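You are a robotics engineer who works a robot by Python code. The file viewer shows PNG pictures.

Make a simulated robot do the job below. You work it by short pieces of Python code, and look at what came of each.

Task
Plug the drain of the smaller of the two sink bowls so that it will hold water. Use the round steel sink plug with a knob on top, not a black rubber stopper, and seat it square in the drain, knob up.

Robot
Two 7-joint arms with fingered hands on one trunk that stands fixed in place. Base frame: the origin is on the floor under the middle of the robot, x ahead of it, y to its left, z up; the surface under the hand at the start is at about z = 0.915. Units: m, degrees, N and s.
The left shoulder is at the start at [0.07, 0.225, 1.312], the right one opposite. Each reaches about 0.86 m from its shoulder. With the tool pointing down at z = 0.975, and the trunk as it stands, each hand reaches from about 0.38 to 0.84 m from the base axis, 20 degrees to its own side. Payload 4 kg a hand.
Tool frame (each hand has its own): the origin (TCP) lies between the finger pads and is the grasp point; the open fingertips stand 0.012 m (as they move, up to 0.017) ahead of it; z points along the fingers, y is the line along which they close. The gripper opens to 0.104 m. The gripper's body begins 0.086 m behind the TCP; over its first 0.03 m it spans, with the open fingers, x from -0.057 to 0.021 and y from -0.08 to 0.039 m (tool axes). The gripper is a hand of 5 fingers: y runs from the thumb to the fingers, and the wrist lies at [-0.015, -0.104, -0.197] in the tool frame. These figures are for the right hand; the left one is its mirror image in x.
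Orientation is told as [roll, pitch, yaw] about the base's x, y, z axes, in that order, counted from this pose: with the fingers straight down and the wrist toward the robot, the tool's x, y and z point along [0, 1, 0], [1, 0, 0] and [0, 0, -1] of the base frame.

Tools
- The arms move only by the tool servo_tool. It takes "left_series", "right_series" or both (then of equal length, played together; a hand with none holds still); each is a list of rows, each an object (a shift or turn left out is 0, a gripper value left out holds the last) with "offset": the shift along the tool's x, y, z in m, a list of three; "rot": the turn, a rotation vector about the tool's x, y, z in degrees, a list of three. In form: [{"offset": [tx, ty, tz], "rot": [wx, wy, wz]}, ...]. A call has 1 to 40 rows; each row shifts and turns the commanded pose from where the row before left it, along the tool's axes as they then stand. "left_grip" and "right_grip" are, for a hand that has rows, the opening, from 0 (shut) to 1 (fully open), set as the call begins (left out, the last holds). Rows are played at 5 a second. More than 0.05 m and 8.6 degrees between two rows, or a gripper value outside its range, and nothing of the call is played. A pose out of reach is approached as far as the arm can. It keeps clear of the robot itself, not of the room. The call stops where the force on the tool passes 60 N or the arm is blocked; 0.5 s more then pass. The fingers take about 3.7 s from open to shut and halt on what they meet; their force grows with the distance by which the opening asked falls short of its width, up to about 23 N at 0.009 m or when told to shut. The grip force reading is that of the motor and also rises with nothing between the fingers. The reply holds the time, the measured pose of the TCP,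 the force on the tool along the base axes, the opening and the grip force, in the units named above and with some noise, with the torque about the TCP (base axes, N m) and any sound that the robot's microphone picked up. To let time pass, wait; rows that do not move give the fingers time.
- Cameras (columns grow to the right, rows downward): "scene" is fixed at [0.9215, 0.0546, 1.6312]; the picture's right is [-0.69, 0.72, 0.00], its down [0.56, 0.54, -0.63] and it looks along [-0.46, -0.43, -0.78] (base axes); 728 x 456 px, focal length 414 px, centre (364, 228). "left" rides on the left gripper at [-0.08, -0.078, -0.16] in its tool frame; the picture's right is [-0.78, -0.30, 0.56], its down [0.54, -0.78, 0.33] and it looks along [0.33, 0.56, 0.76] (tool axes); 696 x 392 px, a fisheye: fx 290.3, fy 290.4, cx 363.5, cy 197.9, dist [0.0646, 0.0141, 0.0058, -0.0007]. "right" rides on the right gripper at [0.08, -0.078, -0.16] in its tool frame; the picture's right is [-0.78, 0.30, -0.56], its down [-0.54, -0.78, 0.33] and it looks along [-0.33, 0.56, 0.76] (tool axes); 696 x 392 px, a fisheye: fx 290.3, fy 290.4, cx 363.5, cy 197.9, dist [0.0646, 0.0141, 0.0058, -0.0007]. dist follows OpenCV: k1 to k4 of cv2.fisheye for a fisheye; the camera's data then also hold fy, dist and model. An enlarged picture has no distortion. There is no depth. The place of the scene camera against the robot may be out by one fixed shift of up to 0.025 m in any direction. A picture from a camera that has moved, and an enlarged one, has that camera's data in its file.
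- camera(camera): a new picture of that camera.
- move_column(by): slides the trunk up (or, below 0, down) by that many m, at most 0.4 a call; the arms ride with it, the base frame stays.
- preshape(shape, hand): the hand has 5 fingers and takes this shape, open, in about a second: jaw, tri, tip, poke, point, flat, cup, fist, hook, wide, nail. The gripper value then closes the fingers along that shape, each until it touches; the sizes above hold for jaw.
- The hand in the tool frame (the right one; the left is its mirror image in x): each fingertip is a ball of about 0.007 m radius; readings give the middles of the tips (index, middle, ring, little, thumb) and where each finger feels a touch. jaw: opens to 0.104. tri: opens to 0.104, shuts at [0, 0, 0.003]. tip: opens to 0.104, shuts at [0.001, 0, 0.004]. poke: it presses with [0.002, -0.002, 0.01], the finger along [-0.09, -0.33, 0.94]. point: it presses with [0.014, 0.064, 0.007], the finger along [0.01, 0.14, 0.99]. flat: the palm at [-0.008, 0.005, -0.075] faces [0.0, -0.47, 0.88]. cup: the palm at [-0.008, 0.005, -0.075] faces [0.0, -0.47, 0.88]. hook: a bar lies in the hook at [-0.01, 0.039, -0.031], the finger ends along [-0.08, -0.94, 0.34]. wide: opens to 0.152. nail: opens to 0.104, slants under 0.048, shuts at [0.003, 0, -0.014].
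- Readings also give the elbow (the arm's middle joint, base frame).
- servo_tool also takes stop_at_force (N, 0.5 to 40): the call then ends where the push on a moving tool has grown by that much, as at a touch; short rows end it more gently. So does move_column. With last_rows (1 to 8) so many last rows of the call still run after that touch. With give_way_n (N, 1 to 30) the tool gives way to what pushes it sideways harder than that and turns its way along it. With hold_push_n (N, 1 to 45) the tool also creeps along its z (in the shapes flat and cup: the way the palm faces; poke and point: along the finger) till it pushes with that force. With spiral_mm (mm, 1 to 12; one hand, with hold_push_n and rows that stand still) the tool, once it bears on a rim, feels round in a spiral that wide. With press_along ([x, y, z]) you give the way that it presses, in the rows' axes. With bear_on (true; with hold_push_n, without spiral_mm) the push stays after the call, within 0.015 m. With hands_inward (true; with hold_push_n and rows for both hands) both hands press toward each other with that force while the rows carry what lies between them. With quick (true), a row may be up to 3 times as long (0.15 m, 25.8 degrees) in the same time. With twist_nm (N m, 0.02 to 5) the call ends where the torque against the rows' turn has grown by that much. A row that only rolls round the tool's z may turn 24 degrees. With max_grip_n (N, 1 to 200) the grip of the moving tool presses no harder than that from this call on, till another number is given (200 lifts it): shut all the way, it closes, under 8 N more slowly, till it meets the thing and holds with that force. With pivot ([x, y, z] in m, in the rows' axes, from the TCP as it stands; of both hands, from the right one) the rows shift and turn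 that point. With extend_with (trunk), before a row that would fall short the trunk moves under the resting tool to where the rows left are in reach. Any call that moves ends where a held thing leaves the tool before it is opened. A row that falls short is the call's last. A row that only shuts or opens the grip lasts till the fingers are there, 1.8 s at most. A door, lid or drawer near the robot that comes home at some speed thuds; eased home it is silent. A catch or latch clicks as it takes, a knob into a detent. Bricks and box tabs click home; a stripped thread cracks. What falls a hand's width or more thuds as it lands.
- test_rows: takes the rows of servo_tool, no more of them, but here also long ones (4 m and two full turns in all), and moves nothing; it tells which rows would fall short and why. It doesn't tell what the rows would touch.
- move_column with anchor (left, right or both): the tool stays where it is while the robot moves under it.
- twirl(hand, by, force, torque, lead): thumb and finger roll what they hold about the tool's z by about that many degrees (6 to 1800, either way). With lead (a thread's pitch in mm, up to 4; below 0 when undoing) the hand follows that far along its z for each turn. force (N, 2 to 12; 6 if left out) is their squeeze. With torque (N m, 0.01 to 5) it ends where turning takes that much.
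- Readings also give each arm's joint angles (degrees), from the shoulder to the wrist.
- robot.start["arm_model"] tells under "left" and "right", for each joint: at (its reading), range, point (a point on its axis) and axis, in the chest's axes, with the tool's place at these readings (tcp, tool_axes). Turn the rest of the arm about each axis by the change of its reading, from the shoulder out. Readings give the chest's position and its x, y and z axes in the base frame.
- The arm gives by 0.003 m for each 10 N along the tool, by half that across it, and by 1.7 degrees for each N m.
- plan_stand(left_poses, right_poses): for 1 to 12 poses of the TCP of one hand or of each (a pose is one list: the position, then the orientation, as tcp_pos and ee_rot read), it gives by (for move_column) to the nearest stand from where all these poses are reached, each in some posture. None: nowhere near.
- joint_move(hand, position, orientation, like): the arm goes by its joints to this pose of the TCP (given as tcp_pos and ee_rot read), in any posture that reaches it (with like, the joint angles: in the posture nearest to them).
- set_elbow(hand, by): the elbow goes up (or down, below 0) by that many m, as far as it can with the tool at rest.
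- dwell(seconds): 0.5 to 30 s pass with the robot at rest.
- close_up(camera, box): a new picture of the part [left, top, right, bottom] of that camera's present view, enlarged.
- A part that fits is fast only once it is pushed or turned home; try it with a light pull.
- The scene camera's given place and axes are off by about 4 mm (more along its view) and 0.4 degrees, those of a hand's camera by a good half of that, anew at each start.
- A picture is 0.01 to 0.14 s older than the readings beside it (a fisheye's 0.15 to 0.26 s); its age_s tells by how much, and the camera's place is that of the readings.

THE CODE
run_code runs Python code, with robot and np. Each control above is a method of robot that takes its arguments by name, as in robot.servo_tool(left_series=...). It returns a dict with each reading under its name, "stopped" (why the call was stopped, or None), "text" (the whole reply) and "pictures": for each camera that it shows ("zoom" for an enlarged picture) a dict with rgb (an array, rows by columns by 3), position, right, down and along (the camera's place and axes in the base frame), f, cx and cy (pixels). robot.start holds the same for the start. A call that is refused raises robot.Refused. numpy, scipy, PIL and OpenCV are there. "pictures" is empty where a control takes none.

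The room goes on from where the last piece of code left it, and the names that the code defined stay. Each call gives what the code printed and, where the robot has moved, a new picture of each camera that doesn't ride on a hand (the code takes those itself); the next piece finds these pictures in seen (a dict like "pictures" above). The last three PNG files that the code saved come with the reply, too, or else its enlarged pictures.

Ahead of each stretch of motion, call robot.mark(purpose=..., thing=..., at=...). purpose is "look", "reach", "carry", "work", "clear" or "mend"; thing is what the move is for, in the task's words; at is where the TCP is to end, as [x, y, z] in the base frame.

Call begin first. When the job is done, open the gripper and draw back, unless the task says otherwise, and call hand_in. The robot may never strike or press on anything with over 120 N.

Request:
begin()

```text
The code runs in /workdir/runs/start0.
time_s: 0.0
left_tcp_pos: [0.4987, -0.0009, 1.2079]
left_ee_rot: [0.0, 0.0, 0.1]
left_wrist_force: [0.4, -0.8, 0.3]
left_wrist_torque: [-0.02, -0.01, -0.02]
left_opening: 0.1035
left_finger_force: 0.0
left_shape: jaw
left_fingertips: [[-0.0062, 0.0574, 0.003], [0.0108, 0.059, 0.0035], [0.0281, 0.0601, -0.0001], [0.0432, 0.0571, -0.0192], [-0.0005, -0.0581, 0.002]]
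left_joint angles: [80.6, 15.1, -62.9, 110.7, 49.3, -112.6, 76.1]
left_elbow: [0.3901, 0.293, 1.2706]
right_tcp_pos: [0.3623, -0.3987, 1.1432]
right_ee_rot: [-0.1, 0.1, 0.0]
right_wrist_force: [0.0, -0.5, -0.2]
right_wrist_torque: [0.0, -0.01, 0.04]
right_opening: 0.1036
right_finger_force: 0.1
right_shape: jaw
right_fingertips: [[0.006, 0.0583, 0.0033], [-0.0115, 0.0595, 0.004], [-0.0279, 0.0583, 0.0003], [-0.0425, 0.0563, -0.0188], [0.0003, -0.0592, 0.002]]
right_joint angles: [11.3, 140.7, -38.7, 138.1, 73.9, -10.5, 54.1]
right_elbow: [0.0377, -0.4412, 1.5603]
trunk travel left (down, up): [-0.807, 0.133]
chest position: [-0.0003, -0.0004, 1.3116]
chest axes: [[1.0, 0.0, -0.0002], [0.0, 1.0, 0.0001], [0.0002, -0.0001, 1.0]]
at 0 s; pictures: scene
```

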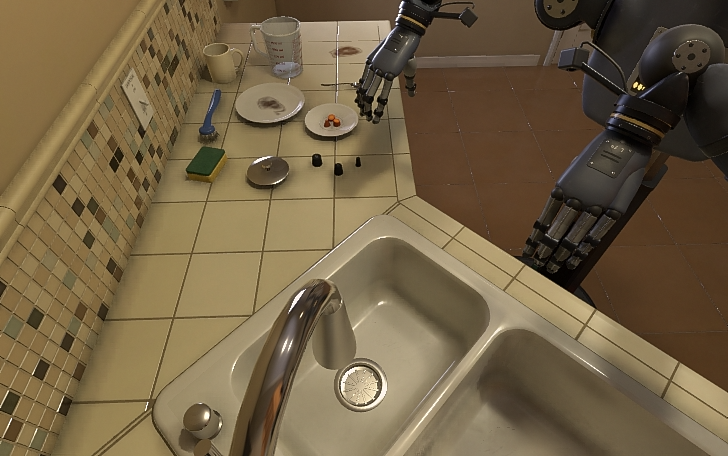

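```python
from PIL import Image
import json
print({k:(type(v)) for k,v in robot.start.items()})
s=robot.start['pictures']['scene']
print({k:v for k,v in s.items() if k!='rgb'})
def save(p,name,scale=1):
    im=Image.fromarray(np.asarray(p['rgb']).astype(np.uint8))
    if scale!=1: im=im.resize((int(im.width*scale),int(im.height*scale)),Image.LANCZOS)
    im.save(name)
save(s,'scene.png',2)
z1=robot.close_up(camera='scene',box=[230,130,380,210])
print(z1['text'])
print({k:v for k,v in z1['pictures']['zoom'].items() if k!='rgb'})
save(z1['pictures']['zoom'],'z1.png')
z2=robot.close_up(camera='scene',box=[300,345,420,425])
save(z2['pictures']['zoom'],'z2.png')
print(robot.start['arm_model'])
```

```text
{'stopped': <class 'NoneType'>, 'text': <class 'str'>, 'time_s': <class 'float'>, 'left_tcp_pos': <class 'list'>, 'left_ee_rot': <class 'list'>, 'left_wrist_force': <class 'list'>, 'left_wrist_torque': <class 'list'>, 'left_opening': <class 'float'>, 'left_finger_force': <class 'float'>, 'left_shape': <class 'str'>, 'left_fingertips': <class 'list'>, 'left_joint angles': <class 'list'>, 'left_elbow': <class 'list'>, 'right_tcp_pos': <class 'list'>, 'right_ee_rot': <class 'list'>, 'right_wrist_force': <class 'list'>, 'right_wrist_torque': <class 'list'>, 'right_opening': <class 'float'>, 'right_finger_force': <class 'float'>, 'right_shape': <class 'str'>, 'right_fingertips': <class 'list'>, 'right_joint angles': <class 'list'>, 'right_elbow': <class 'list'>, 'trunk travel left (down, up)': <class 'list'>, 'chest position': <class 'list'>, 'chest axes': <class 'list'>, 'pictures': <class 'dict'>, 'arm_model': <class 'dict'>}
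{'position': array([0.9215, 0.0546, 1.6312]), 'right': array([-0.6888,  0.725 ,  0.    ]), 'down': array([ 0.5643,  0.5361, -0.6278]), 'along': array([-0.4551, -0.4324, -0.7784]), 'f': 414.3, 'cx': 364.0, 'cy': 228.0, 'age_s': 0.121}
4.85 times; it has an f, cx and cy of its own
{'position': array([0.9215, 0.0546, 1.6312]), 'right': array([-0.6888,  0.725 ,  0.    ]), 'down': array([ 0.5643,  0.5361, -0.6278]), 'along': array([-0.4551, -0.4324, -0.7784]), 'f': 2010.6, 'cx': 650.3, 'cy': 509.5, 'age_s': 0.121}
{'left': {'at': [80.64, 15.1, -62.92, 110.66, 49.34, -112.58, 76.11], 'range': [[-66.0, 170.0], [-23.0, 147.0], [-147.0, 147.0], [2.0, 144.0], [-164.0, 164.0], [-115.0, 115.0], [-172.0, 172.0]], 'point': [[0.0698, 0.1552, 0.0001], [0.0698, 0.2252, 0.0], [0.1641, 0.251, -0.0155], [0.3902, 0.2939, -0.0435], [0.405, 0.2039, 0.0002], [0.3939, 0.0149, 0.093], [0.4269, 0.015, 0.0491]], 'axis': [[0.0, -1.0, 0.0001], [0.1625, 0.0001, 0.9867], [-0.9526, -0.2605, 0.1569], [-0.0277, -0.4396, -0.8978], [0.0527, 0.8962, -0.4405], [-0.7753, -0.2413, -0.5837], [-0.6014, -0.0004, 0.799]], 'slides': [False, False, False, False, False, False, False], 'tcp': [0.4982, 0.0, -0.1043], 'tool_axes': [[-0.0012, 1.0, -0.0004], [1.0, 0.0012, -0.0006], [-0.0006, -0.0004, -1.0]]}, 'right': {'at': [11.32, 140.67, -38.73, 138.07, 73.94, -10.47, 54.1], 'range': [[-66.0, 170.0], [-23.0, 147.0], [-147.0, 147.0], [2.0, 144.0], [-164.0, 164.0], [-115.0, 115.0], [-172.0, 172.0]], 'point': [[0.0698, -0.1548, 0.0001], [0.0698, -0.2248, 0.0001], [0.0548, -0.2875, 0.0752], [0.0365, -0.4436, 0.2457], [0.1141, -0.4446, 0.1807], [0.2567, -0.4134, 0.0286], [0.2897, -0.4134, -0.0153]], 'axis': [[0.0, -1.0, 0.0001], [-0.9805, 0.0, -0.1964], [-0.1519, -0.6337, 0.7585], [0.5164, 0.6035, 0.6076], [0.6762, 0.148, -0.7217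], [0.6478, -0.586, 0.4868], [0.6012, 0.0008, -0.7991]], 'slides': [False, False, False, False, False, False, False], 'tcp': [0.3609, -0.3982, -0.1687], 'tool_axes': [[-0.0009, 1.0, 0.0003], [1.0, 0.0009, -0.0008], [-0.0008, 0.0003, -1.0]]}}
at 0 s; pictures: scene.png, z1.png, z2.png
```

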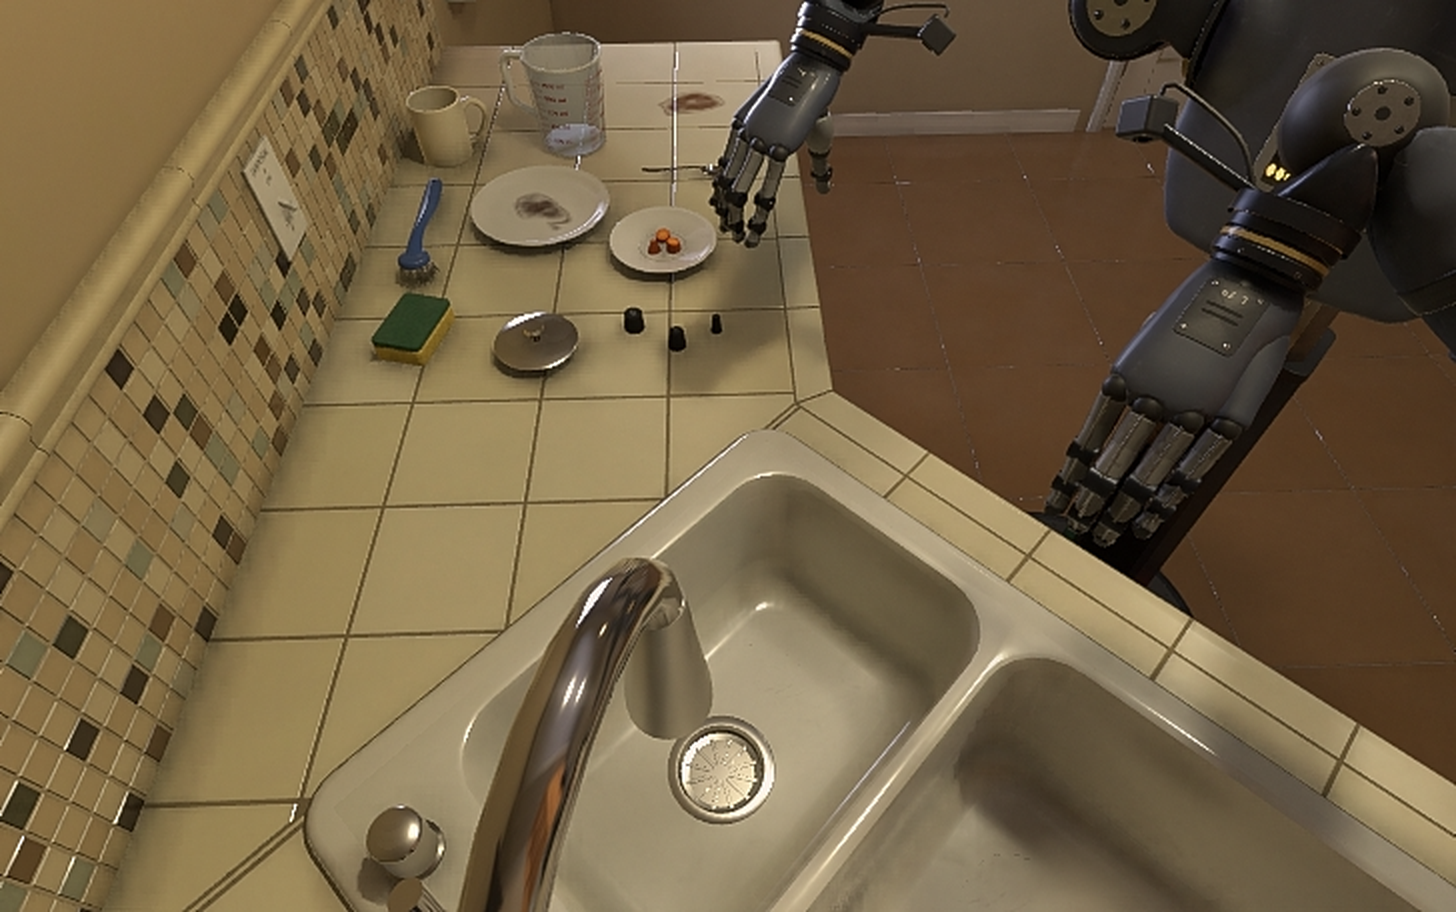

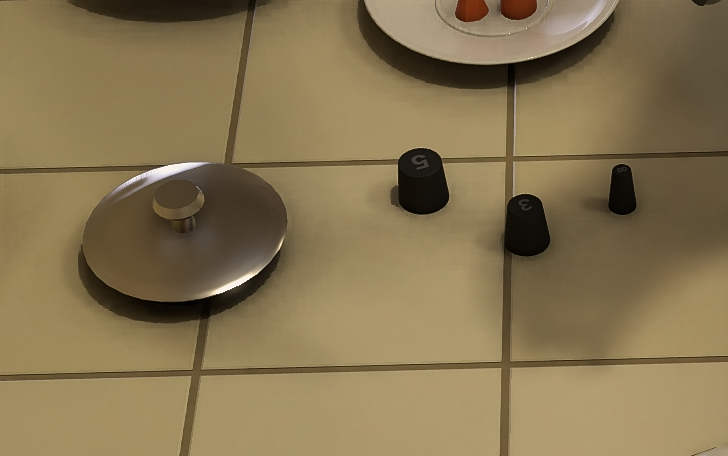

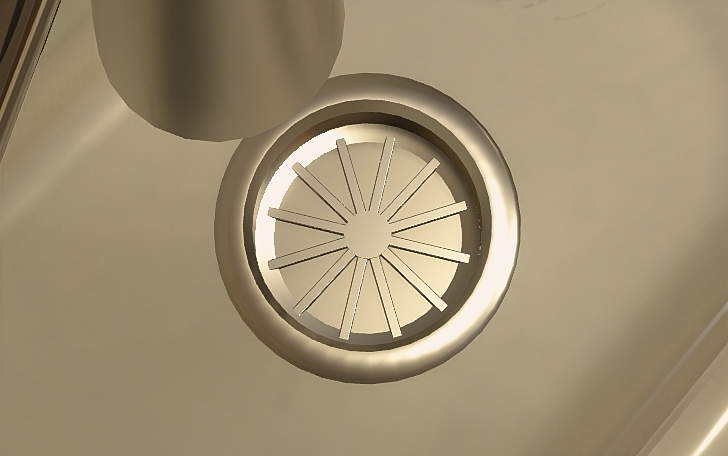

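```python
L0=robot.camera(camera='left')['pictures']['left']
R0=robot.camera(camera='right')['pictures']['right']
save(L0,'L0.png',2);save(R0,'R0.png',2)
for p in (L0,R0): print({k:v for k,v in p.items() if k!='rgb'})
```

```text
{'position': array([ 0.4207, -0.0818,  1.3669]), 'right': array([-0.2952, -0.777 , -0.556 ]), 'down': array([-0.7786,  0.533 , -0.3315]), 'along': array([ 0.5538,  0.335 , -0.7622]), 'f': 290.3, 'cx': 363.5, 'cy': 197.9, 'fy': 290.4, 'dist': array([ 0.0646,  0.0141,  0.0058, -0.0007]), 'model': 'fisheye', 'age_s': 0.219}
{'position': array([ 0.2829, -0.3183,  1.3042]), 'right': array([ 0.2973, -0.7762,  0.556 ]), 'down': array([-0.7763, -0.5355, -0.3324]), 'along': array([ 0.5557, -0.3327, -0.7619]), 'f': 290.3, 'cx': 363.5, 'cy': 197.9, 'fy': 290.4, 'dist': array([ 0.0646,  0.0141,  0.0058, -0.0007]), 'model': 'fisheye', 'age_s': 0.24}
at 0 s; pictures: L0.png, R0.png
```

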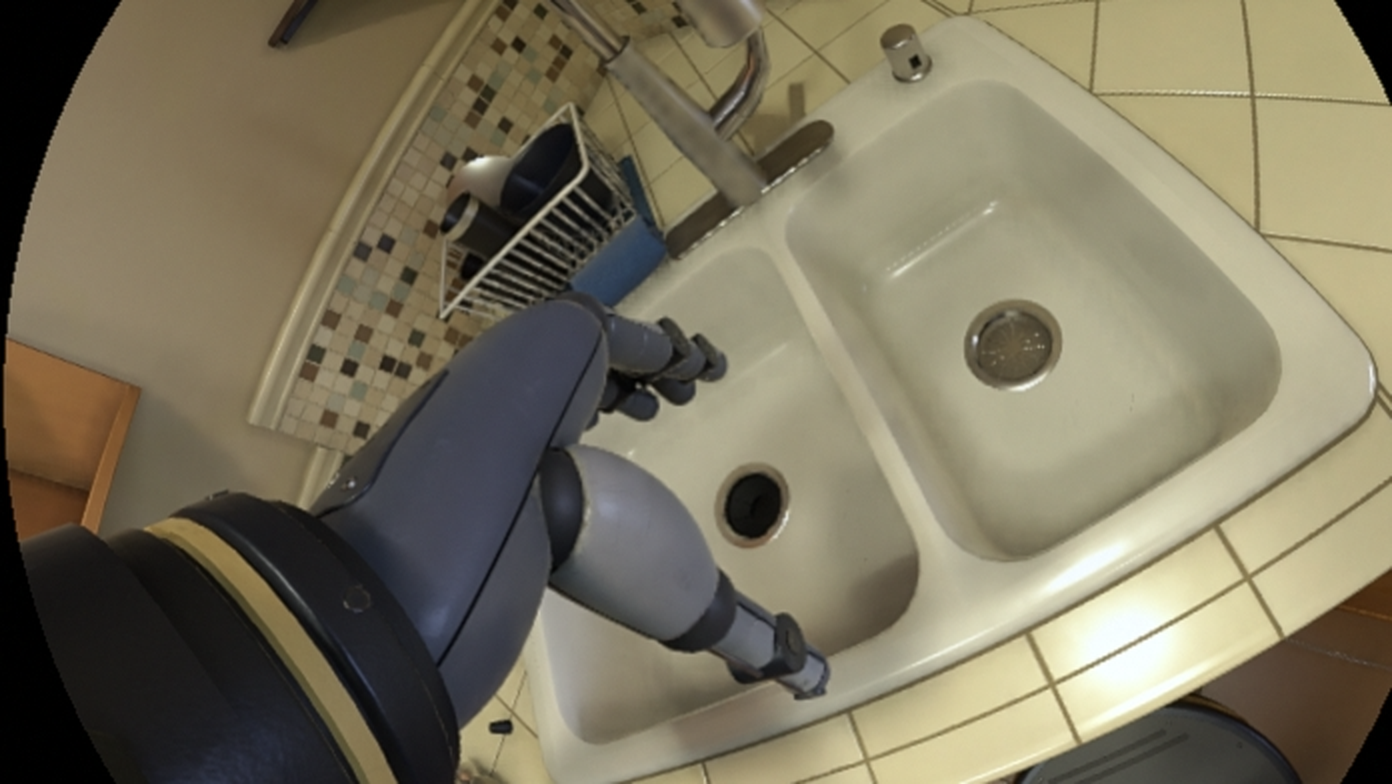

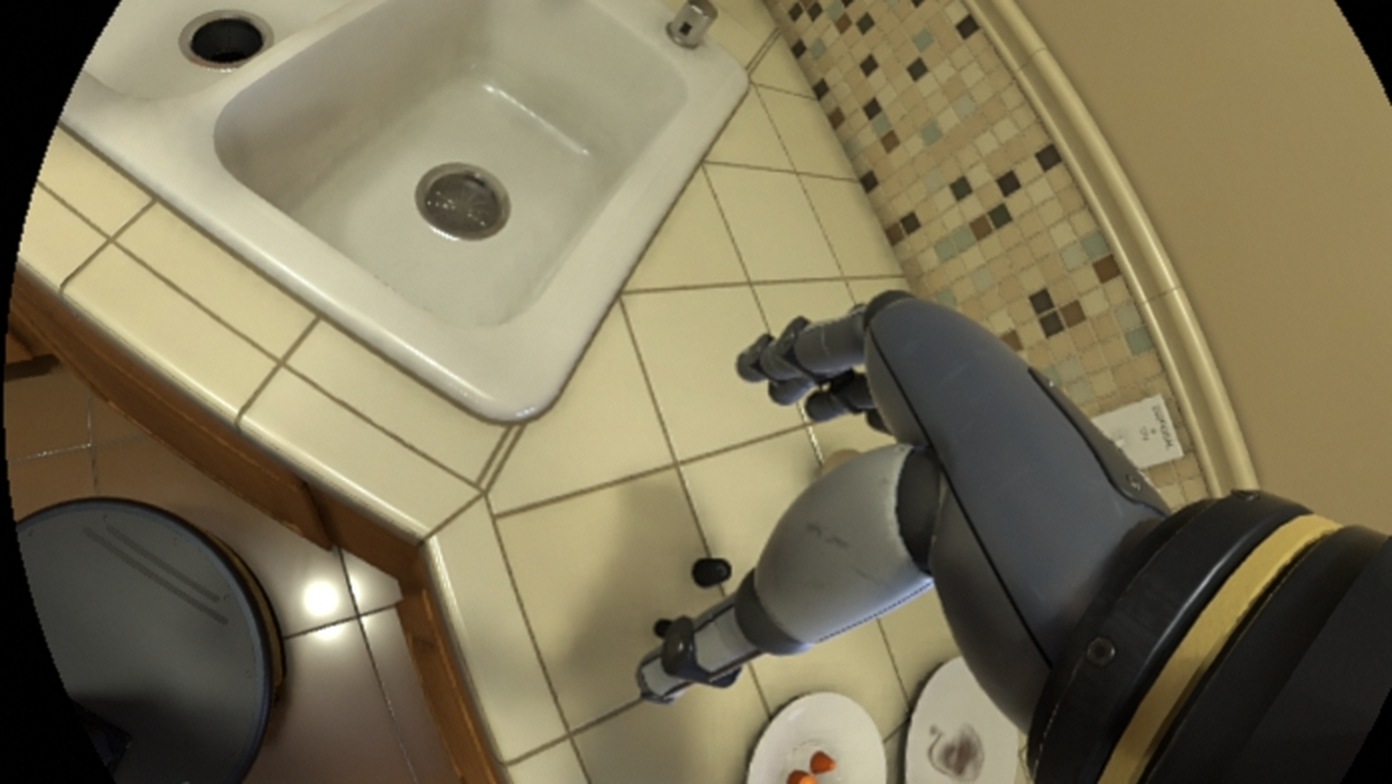

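```python
import cv2
from scipy.spatial.transform import Rotation as Rot
from scipy.optimize import least_squares
def ray(p,u,v):
    x=(u-p['cx'])/p['f']; y=(v-p['cy'])/p.get('fy',p['f'])
    if p.get('model')=='fisheye':
        td=np.hypot(x,y); k=p['dist']; t=td
        for _ in range(20):
            f=t*(1+k[0]*t**2+k[1]*t**4+k[2]*t**6+k[3]*t**8)-td
            t-=f/(1+3*k[0]*t**2+5*k[1]*t**4+7*k[2]*t**6+9*k[3]*t**8)
        d=np.array([np.sin(t)*x/td,np.sin(t)*y/td,np.cos(t)])
    else: d=np.array([x,y,1.])
    w=d[0]*np.array(p['right'])+d[1]*np.array(p['down'])+d[2]*np.array(p['along'])
    return np.array(p['position'],float),w/np.linalg.norm(w)
def proj(p,P):
    P=np.asarray(P,float); D=P-np.array(p['position'])
    x=D@np.array(p['right']);y=D@np.array(p['down']);z=D@np.array(p['along'])
    if p.get('model')=='fisheye':
        r=np.hypot(x,y)+1e-12;t=np.arctan2(r,z);k=p['dist']
        td=t*(1+k[0]*t**2+k[1]*t**4+k[2]*t**6+k[3]*t**8)
        return np.stack([p['cx']+p['f']*td*x/r,p['cy']+p['fy']*td*y/r],-1)
    return np.stack([p['cx']+p['f']*x/z,p['cy']+p.get('fy',p['f'])*y/z],-1)
def onz(p,u,v,z):
    o,d=ray(p,u,v);return o+d*(z-o[2])/d[2]
def tri(rs):
    A=np.zeros((3,3));b=np.zeros(3)
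    for o,d in rs:
        M=np.eye(3)-np.outer(d,d);A+=M;b+=M@o
    P=np.linalg.solve(A,b)
    return P,[float(np.linalg.norm(np.cross(P-o,d))) for o,d in rs]
def rect(p,z,xr=(0.2,1.1),yr=(-0.8,0.6),res=0.001):
    xs=np.arange(xr[1],xr[0],-res);ys=np.arange(yr[1],yr[0],-res)
    X,Y=np.meshgrid(xs,ys,indexing='ij')
    uv=proj(p,np.stack([X,Y,np.full_like(X,z)],-1)).astype(np.float32)
    im=cv2.remap(np.asarray(p['rgb']).astype(np.uint8),uv[...,0],uv[...,1],cv2.INTER_LINEAR)
    for x in np.arange(np.ceil(xr[0]*10)/10,xr[1],0.1):
        r=int((xr[1]-x)/res);cv2.line(im,(0,r),(im.shape[1],r),(0,255,255),1);cv2.putText(im,f'{x:.1f}',(2,r-2),0,0.5,(255,0,0),1)
    for y in np.arange(np.ceil(yr[0]*10)/10,yr[1],0.1):
        c=int((yr[1]-y)/res);cv2.line(im,(c,0),(c,im.shape[0]),(0,255,255),1);cv2.putText(im,f'{y:.1f}',(c+2,14),0,0.5,(255,0,0),1)
    return im
Image.fromarray(rect(L0,0.92)).save('rl.png')
Image.fromarray(rect(s,0.92)).save('rs.png')
Image.fromarray(rect(R0,0.92)).save('rr.png')
zd=z2['pictures']['zoom'];zp=z1['pictures']['zoom']
print('drain',tri([ray(L0,1013/2,345/2),ray(R0,462/2,201/2)]), tri([ray(L0,1013/2,345/2),ray(R0,462/2,201/2),ray(zd,367,228)]))
print('drain2',tri([ray(L0,753/2,504/2),ray(R0,226/2,39/2)]))
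print('plug',onz(zp,185,232,0.927),onz(zp,178,194,0.95))
```

```text
drain (array([ 0.71485449, -0.16044081,  0.72963993]), [0.0013659726896369368, 0.0013659726896372536]) (array([ 0.71396897, -0.15836904,  0.72963218]), [0.0013115020395171478, 0.0034369032947776123, 0.004396366034558224])
drain2 (array([0.71537908, 0.21809423, 0.7304764 ]), [0.00042678265045673796, 0.0004267826504568094])
plug [ 0.54119811 -0.63170542  0.927     ] [ 0.53891594 -0.63355679  0.95      ]
at 0 s; pictures: rl.png, rs.png, rr.png
```

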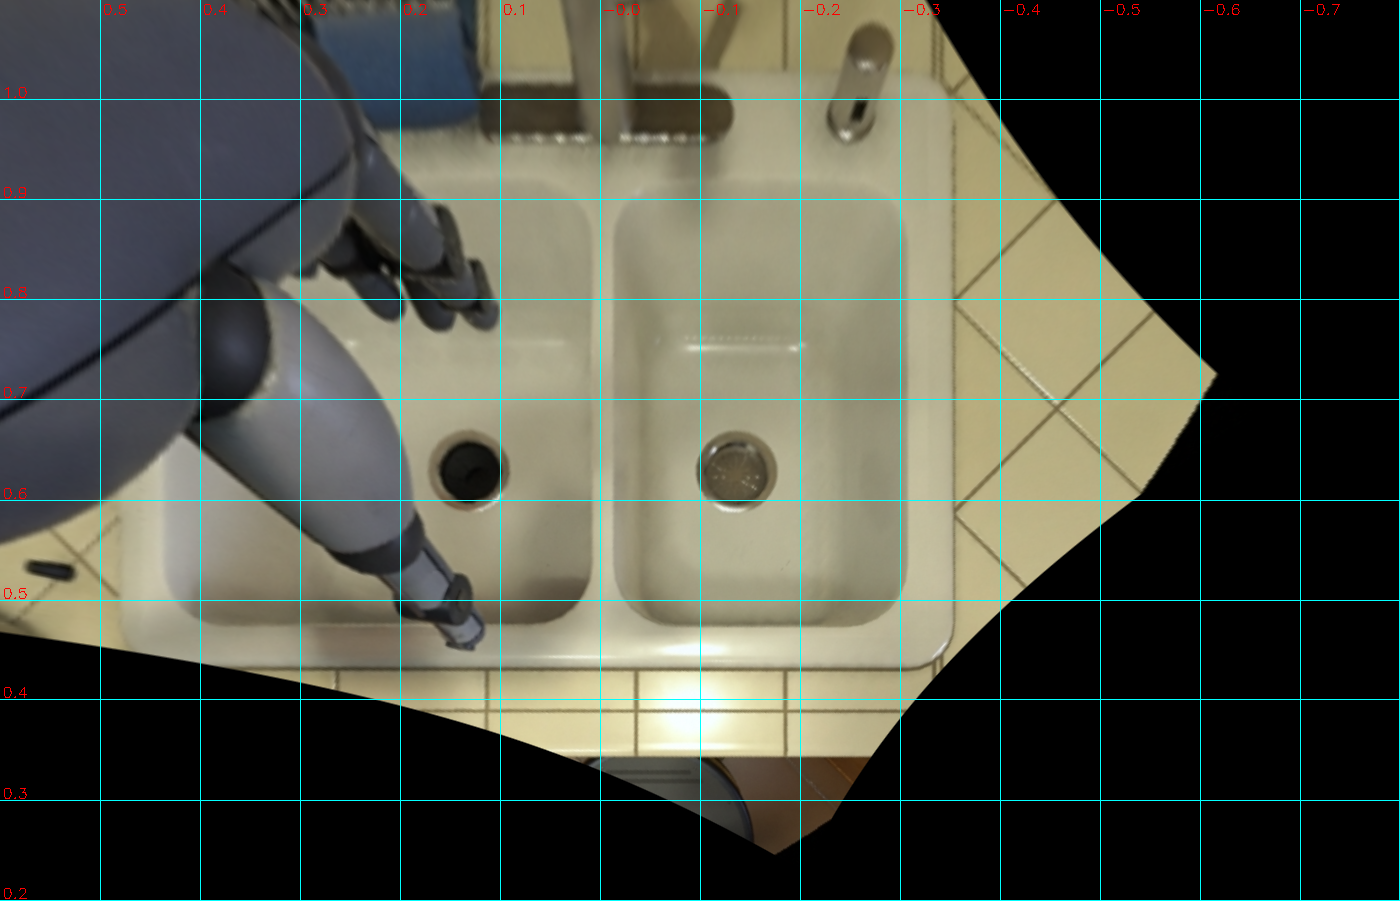

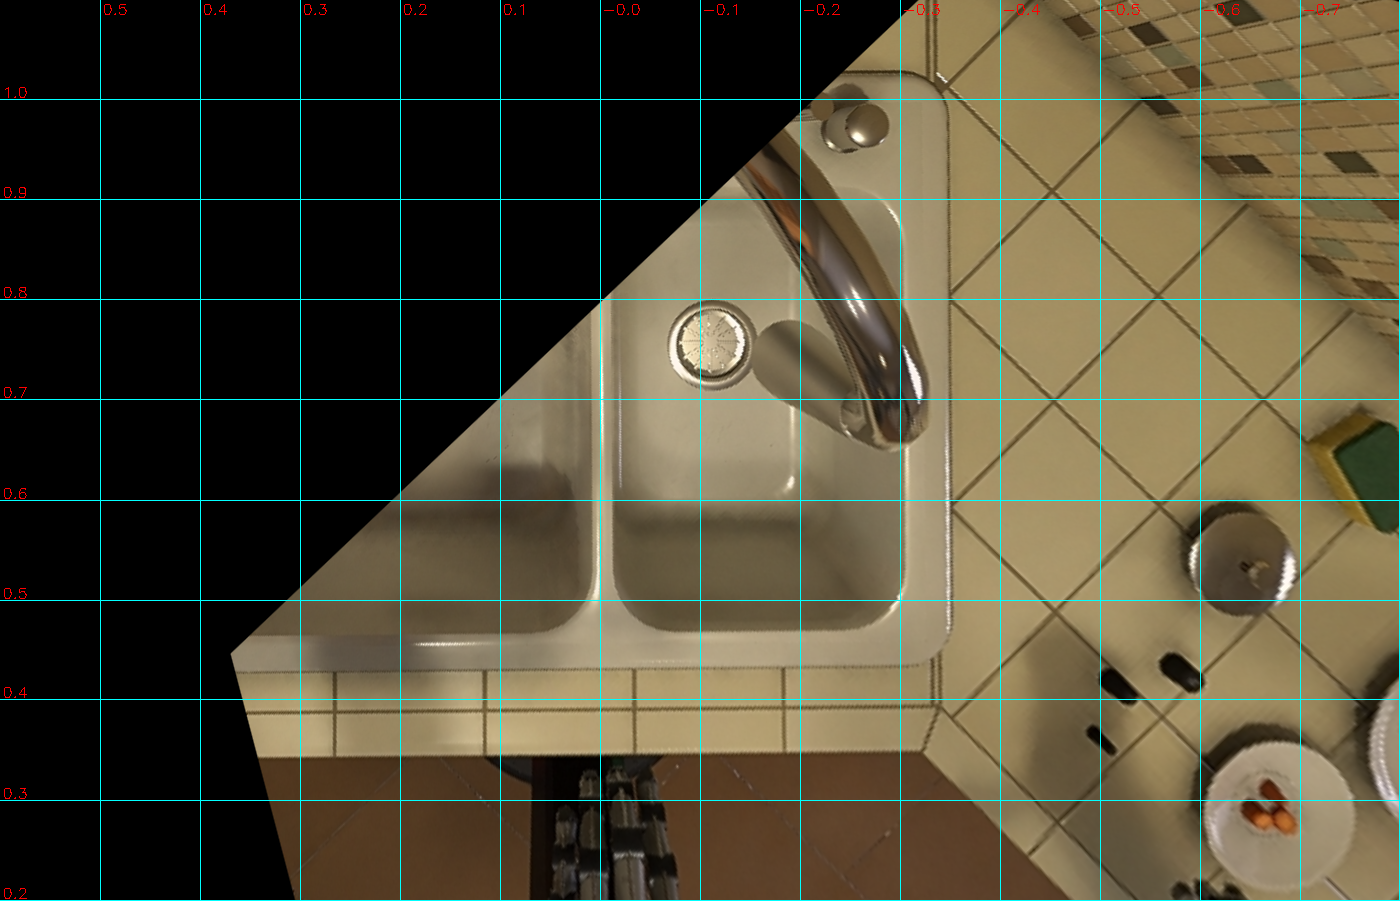

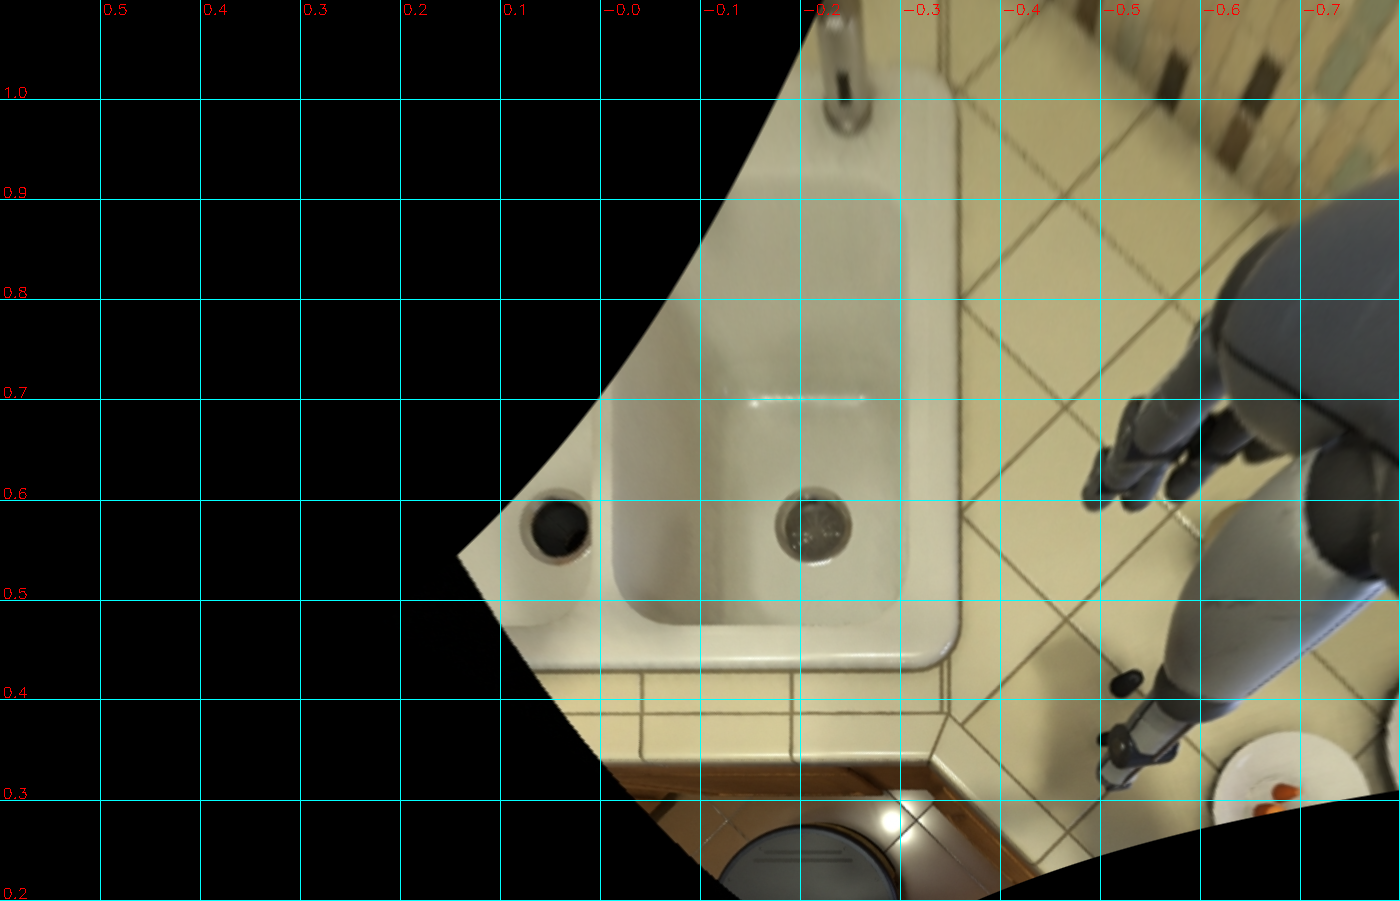

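```python
zp2=robot.close_up(camera='scene',box=[236,151,300,191])['pictures']['zoom'];save(zp2,'zp2.png',2)
zf=robot.close_up(camera='left',box=[250,0,450,130])['pictures']['zoom'];save(zf,'zf.png',2)
zfs=robot.close_up(camera='scene',box=[150,260,450,456])['pictures']['zoom'];save(zfs,'zfs.png',2)
for p in (zp2,zf,zfs): print(p['rgb'].shape,{k:v for k,v in p.items() if k!='rgb'})
```

```text
(456, 728, 3) {'position': array([0.9215, 0.0546, 1.6312]), 'right': array([-0.6888,  0.725 ,  0.    ]), 'down': array([ 0.5643,  0.5361, -0.6278]), 'along': array([-0.4551, -0.4324, -0.7784]), 'f': 4712.2, 'cx': 1456.0, 'cy': 876.4, 'age_s': 0.121}
(696, 696, 3) {'position': array([ 0.4207, -0.0818,  1.3669]), 'right': array([-0.2952, -0.777 , -0.556 ]), 'down': array([-0.7786,  0.533 , -0.3315]), 'along': array([ 0.5538,  0.335 , -0.7622]), 'f': 853.2, 'cx': 398.2, 'cy': 796.3, 'age_s': 0.219}
(456, 728, 3) {'position': array([0.9215, 0.0546, 1.6312]), 'right': array([-0.6888,  0.725 ,  0.    ]), 'down': array([ 0.5643,  0.5361, -0.6278]), 'along': array([-0.4551, -0.4324, -0.7784]), 'f': 963.8, 'cx': 512.9, 'cy': -74.4, 'age_s': 0.121}
at 0 s; pictures: zp2.png, zf.png, zfs.png
```

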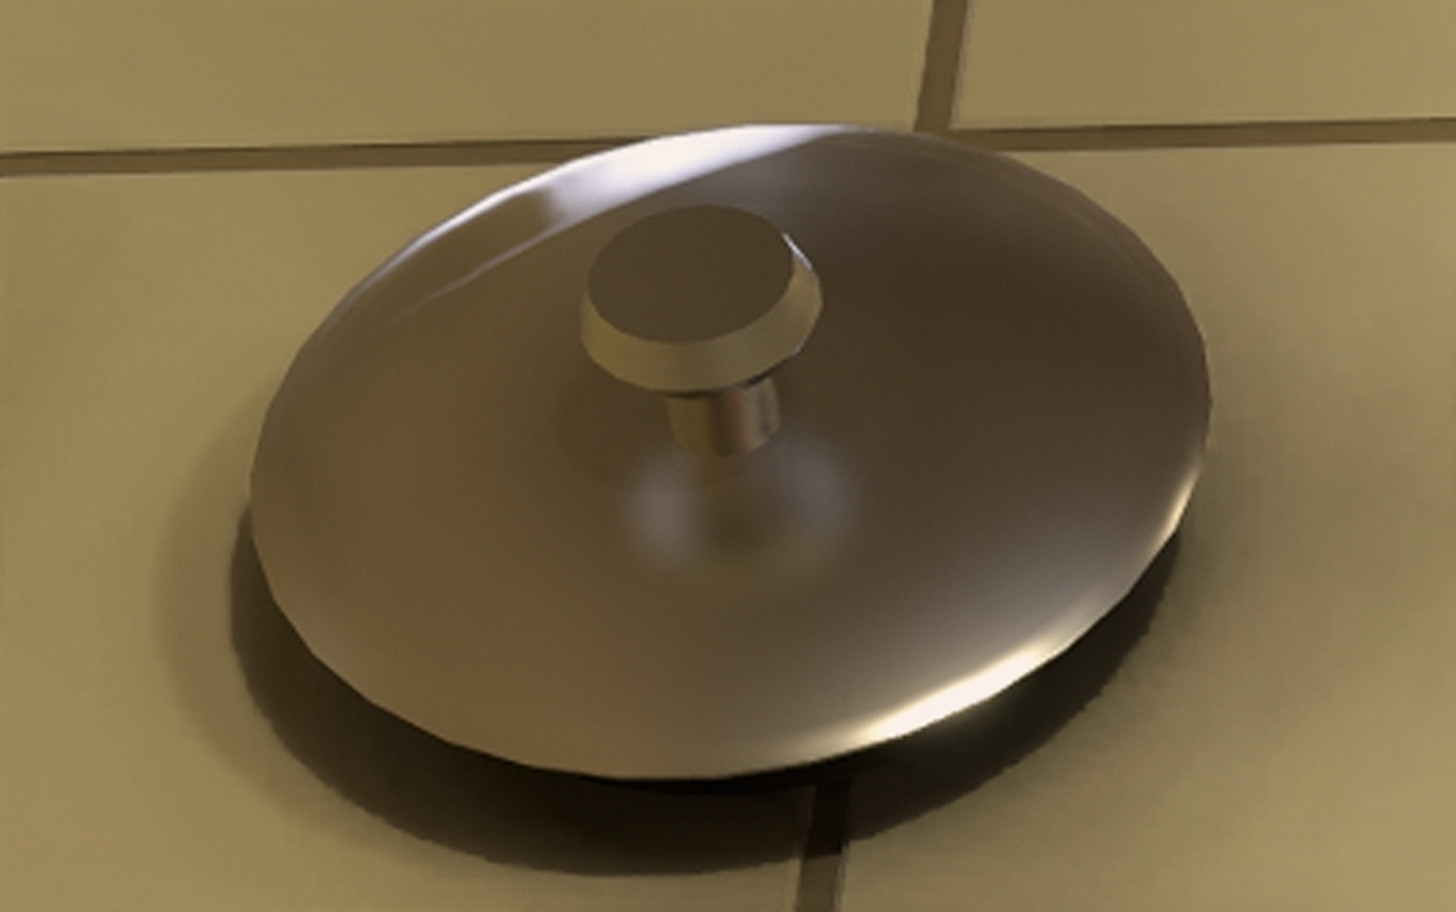

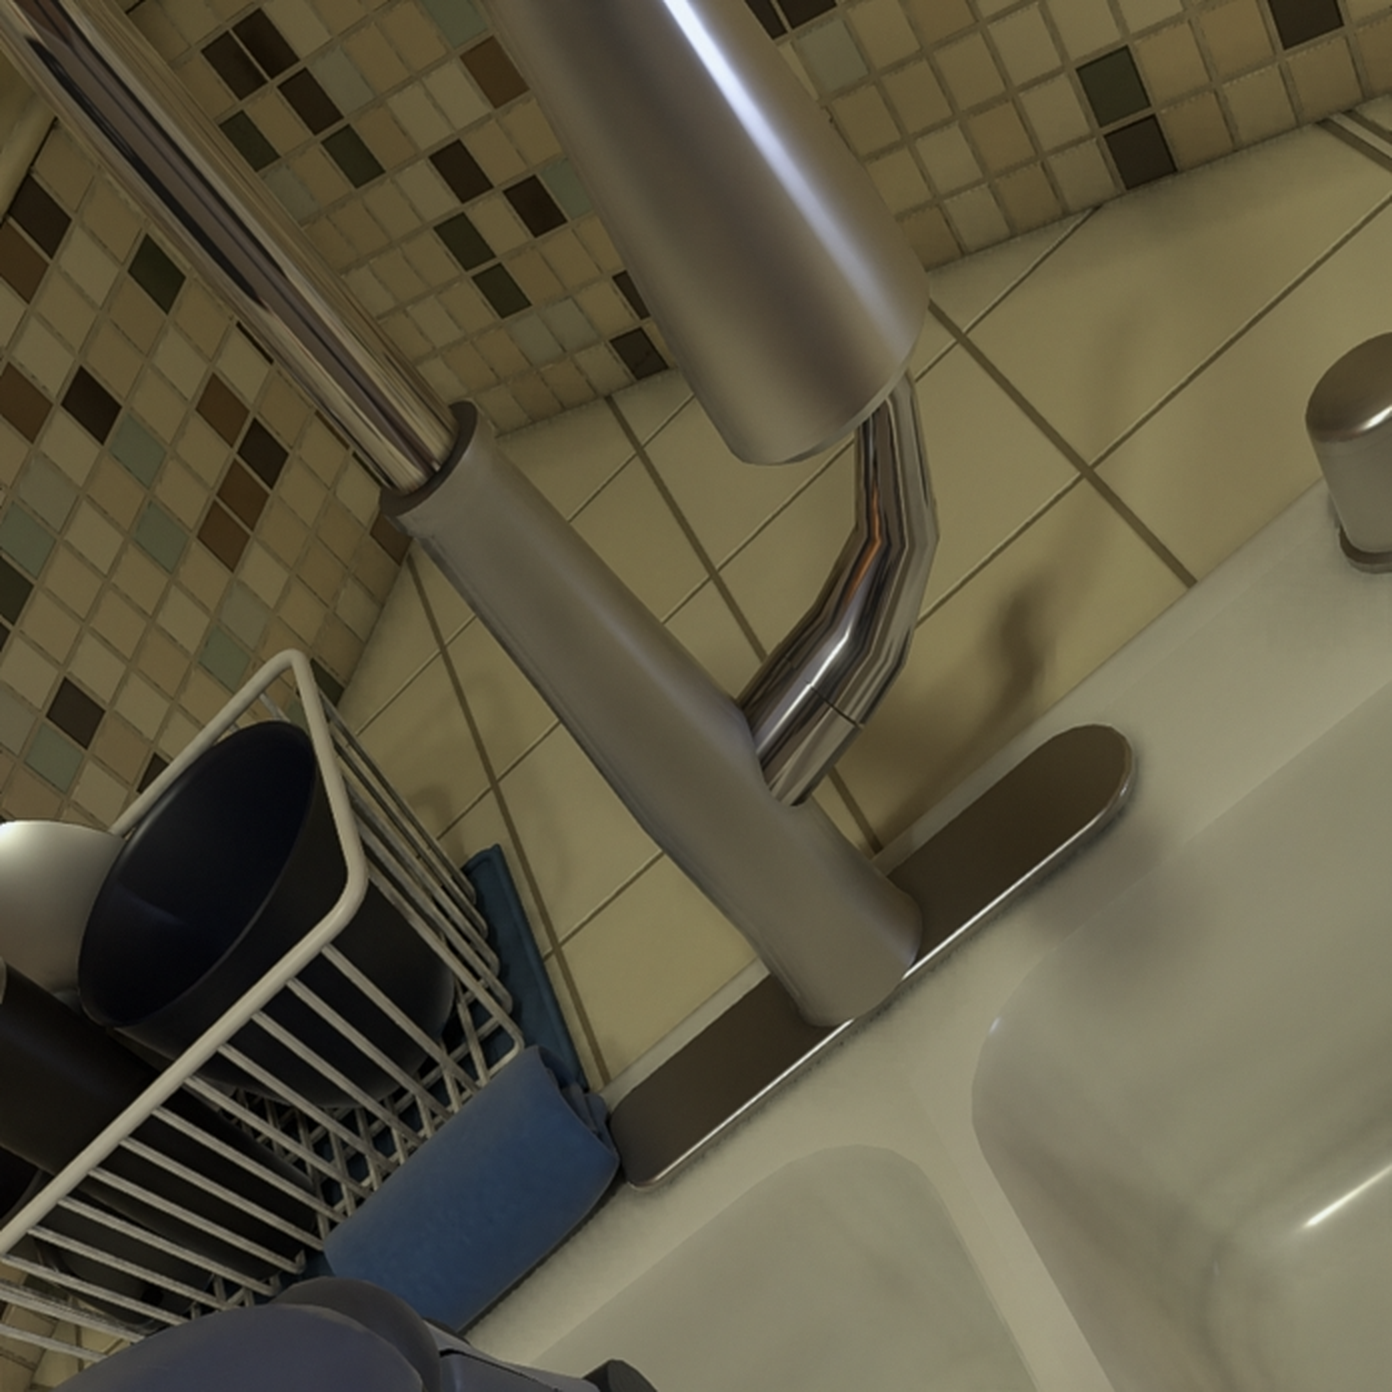

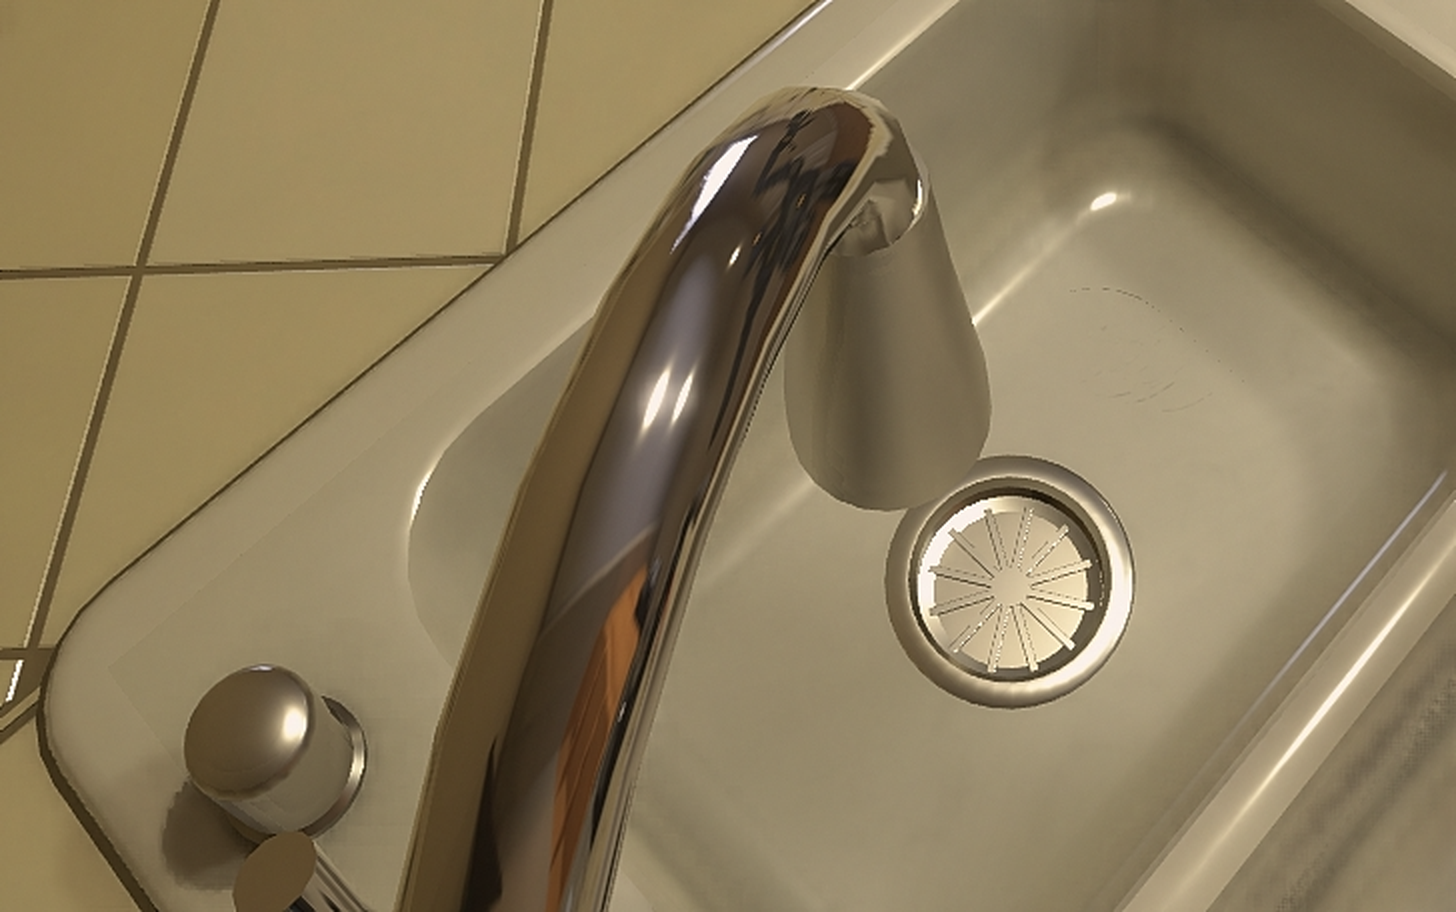

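```python
print('spout',tri([ray(zf,828/2,372/2),ray(zfs,888/2,410/2)]))
def fitcirc(p,pts,z):
    Q=np.array([onz(p,u,v,z)[:2] for u,v in pts])
    A=np.c_[2*Q,np.ones(len(Q))];b=(Q**2).sum(1);c=np.linalg.lstsq(A,b,rcond=None)[0]
    r=np.sqrt(c[2]+c[0]**2+c[1]**2)
    return c[:2].round(4),round(2*r,4),np.std(np.linalg.norm(Q-c[:2],axis=1)).round(5)
rim=np.array([(250,480),(275,595),(360,695),(480,752),(660,779),(880,742),(1070,645),(1175,535),(1212,400),(1180,285),(1060,180),(900,130),(780,123),(600,155),(420,237),(300,350)])/2
top=np.array([(587,290),(610,328),(680,343),(750,325),(793,270),(780,232),(715,205),(650,218),(605,250)])/2
kn=np.array([(580,320),(595,360),(640,387),(700,391),(760,375),(805,340),(823,295),(812,262)])/2
stem=np.array([(672,432),(690,450),(722,456),(760,445),(780,420)])/2
for z in (0.925,0.93,0.935): print('rim',z,fitcirc(zp2,rim,z))
for z in (0.935,0.94,0.945): print('stem',z,fitcirc(zp2,stem,z))
for z in (0.95,0.955,0.96): print('kn',z,fitcirc(zp2,kn,z))
for z in (0.955,0.96,0.965): print('top',z,fitcirc(zp2,top,z))
# drain rings
outer=np.array([(215,228),(258,337),(367,384),(475,338),(521,230),(476,120),(367,73)])
inner=np.array([(244,228),(280,314),(367,351),(456,314),(492,228),(455,135),(367,99)])
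print(fitcirc(zd,outer,0.73),fitcirc(zd,inner,0.733))
# tile crossing comparisons
for a,b in (((620/2,294/2),(524/2,503/2)),((677/2,464/2),(669/2,398/2)),((750/2,284/2),(524/2,503/2))):
    print(onz(R0,*a,0.915),onz(s,*b,0.915))
for yaw in (0,-20,-45,20,45):
    for pitch in (0,):
        r=robot.plan_stand(right_poses=[[0.543,-0.63,0.95,0,pitch,yaw]]);print('plug',yaw,r['text'])
        r=robot.plan_stand(right_poses=[[0.714,-0.16,0.755,0,pitch,yaw]]);print('drain',yaw,r['text'])
```

```text
spout (array([ 0.80746884, -0.10168766,  1.17906639]), [0.0014143195540211205, 0.0014143195540210326])
rim 0.925 (array([ 0.5387, -0.6349]), np.float64(0.1029), np.float64(0.00026))
rim 0.93 (array([ 0.5415, -0.63  ]), np.float64(0.1022), np.float64(0.00026))
rim 0.935 (array([ 0.5442, -0.6251]), np.float64(0.1014), np.float64(0.00026))
stem 0.935 (array([ 0.5426, -0.6284]), np.float64(0.0117), np.float64(3e-05))
stem 0.94 (array([ 0.5453, -0.6235]), np.float64(0.0116), np.float64(3e-05))
stem 0.945 (array([ 0.5481, -0.6186]), np.float64(0.0115), np.float64(3e-05))
kn 0.95 (array([ 0.5421, -0.629 ]), np.float64(0.0256), np.float64(0.0001))
kn 0.955 (array([ 0.5448, -0.624 ]), np.float64(0.0254), np.float64(0.0001))
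kn 0.96 (array([ 0.5476, -0.619 ]), np.float64(0.0252), np.float64(0.0001))
top 0.955 (array([ 0.5423, -0.6289]), np.float64(0.0214), np.float64(0.00019))
top 0.96 (array([ 0.5451, -0.6239]), np.float64(0.0213), np.float64(0.00019))
top 0.965 (array([ 0.5479, -0.6188]), np.float64(0.0211), np.float64(0.00019))
(array([ 0.711 , -0.1553]), np.float64(0.1148), np.float64(0.00018)) (array([ 0.7112, -0.1549]), np.float64(0.093), np.float64(6e-05))
[ 0.59083706 -0.36248645  0.915     ] [ 0.69845118 -0.45613491  0.915     ]
[ 0.48373969 -0.4689341   0.915     ] [ 0.4870206  -0.45398538  0.915     ]
[ 0.69724609 -0.46799202  0.915     ] [ 0.69845118 -0.45613491  0.915     ]
plug 0 by: -0.1
drain 0 by: -0.3
plug -20 by: -0.1
drain -20 by: -0.3
plug -45 by: -0.1
drain -45 by: -0.3
plug 20 by: -0.1
drain 20 by: -0.3
plug 45 by: None
drain 45 by: -0.3
at 0 s; pictures: scene
```

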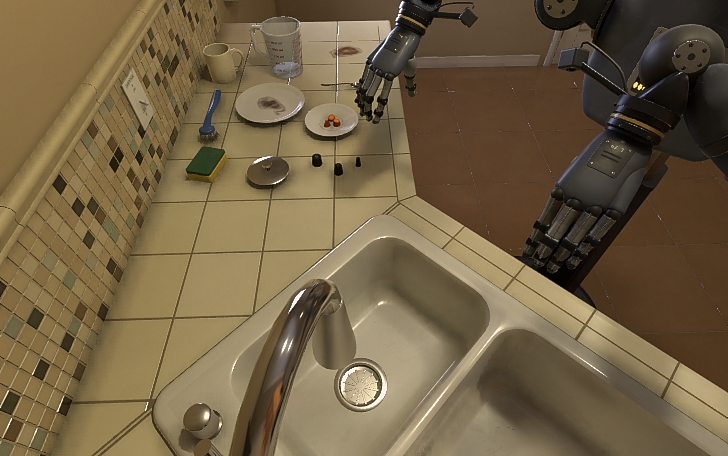

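```python
RB=np.array([[0,1,0],[1,0,0],[0,0,-1.]]).T
def Rm(rpy): return Rot.from_euler('xyz',rpy,degrees=True).as_matrix()@RB
def rows_from(poses,p0,R0_):
    out=[];p=np.array(p0,float);R=R0_
    for q,Q in poses:
        out.append({'offset':[float(v) for v in R.T@(np.array(q)-p)],'rot':[float(v) for v in Rot.from_matrix(R.T@Q).as_rotvec(degrees=True)]})
        p=np.array(q,float);R=Q
    return out
st=robot.start
p0=np.array(st['right_tcp_pos']);Rs=Rm(st['right_ee_rot'])
for yp in (-40,-25,-10):
    way=[([0.54,-0.64,1.02],Rm([0,0,yp])),([0.54,-0.64,0.95],Rm([0,0,yp])),([0.54,-0.64,1.01],Rm([0,0,yp])),([0.70,-0.17,1.0],Rm([0,0,12])),([0.714,-0.16,0.9],Rm([0,0,12])),([0.714,-0.16,0.85],Rm([0,0,12])),([0.714,-0.16,0.8],Rm([0,0,12])),([0.714,-0.16,0.755],Rm([0,0,12]))]
    print(yp,robot.test_rows(right_series=rows_from(way,p0,Rs))['text'])
AM=st['arm_model']
def fk(side,q):
    m=AM[side];R=np.eye(3);t=np.zeros(3);pts=[]
    for i in range(7):
        a=R@np.array(m['axis'][i]);c=R@np.array(m['point'][i])+t;pts.append(c)
        Ri=Rot.from_rotvec(a/np.linalg.norm(a)*np.radians(q[i]-m['at'][i])).as_matrix()
        R=Ri@R;t=Ri@(t-c)+c
    return R@np.array(m['tcp'])+t,R@np.array(m['tool_axes']).T,np.array(pts)
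for e in (2,10,20,30,40,50,60):
    q=list(AM['right']['at']);q[3]=e;_,_,P=fk('right',q);print(e,np.linalg.norm(P[5]-P[1]))
```

```text
-40 right hand would fall short: row 8 (row 8: the arm is stretched; short by 0.019 m and 0.0 degrees; the last pose is in reach with the trunk moved by -0.15 m; with extend_with the robot looks for a place from which the rows are in reach)
right fingertips at the last pose, as now bent (base frame): [[0.768, -0.141, 0.753], [0.773, -0.157, 0.752], [0.776, -0.174, 0.756], [0.778, -0.189, 0.775], [0.655, -0.171, 0.754]]
-25 right hand would fall short: row 8 (row 8: the arm is stretched; short by 0.019 m and 0.0 degrees; the last pose is in reach with the trunk moved by -0.15 m; with extend_with the robot looks for a place from which the rows are in reach)
right fingertips at the last pose, as now bent (base frame): [[0.768, -0.141, 0.753], [0.773, -0.157, 0.752], [0.777, -0.174, 0.756], [0.778, -0.189, 0.775], [0.655, -0.171, 0.754]]
-10 right hand would fall short: row 8 (row 8: the arm is stretched; short by 0.019 m and 0.0 degrees; the last pose is in reach with the trunk moved by -0.15 m; with extend_with the robot looks for a place from which the rows are in reach)
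right fingertips at the last pose, as now bent (base frame): [[0.768, -0.141, 0.753], [0.773, -0.157, 0.752], [0.776, -0.174, 0.756], [0.778, -0.189, 0.775], [0.655, -0.171, 0.754]]
2 0.64065399274792
10 0.6411088628735861
20 0.6372905803791274
30 0.6286269357725167
40 0.6151840670704388
50 0.5970646199233469
60 0.5744069986830674
at 0 s; pictures: scene
```

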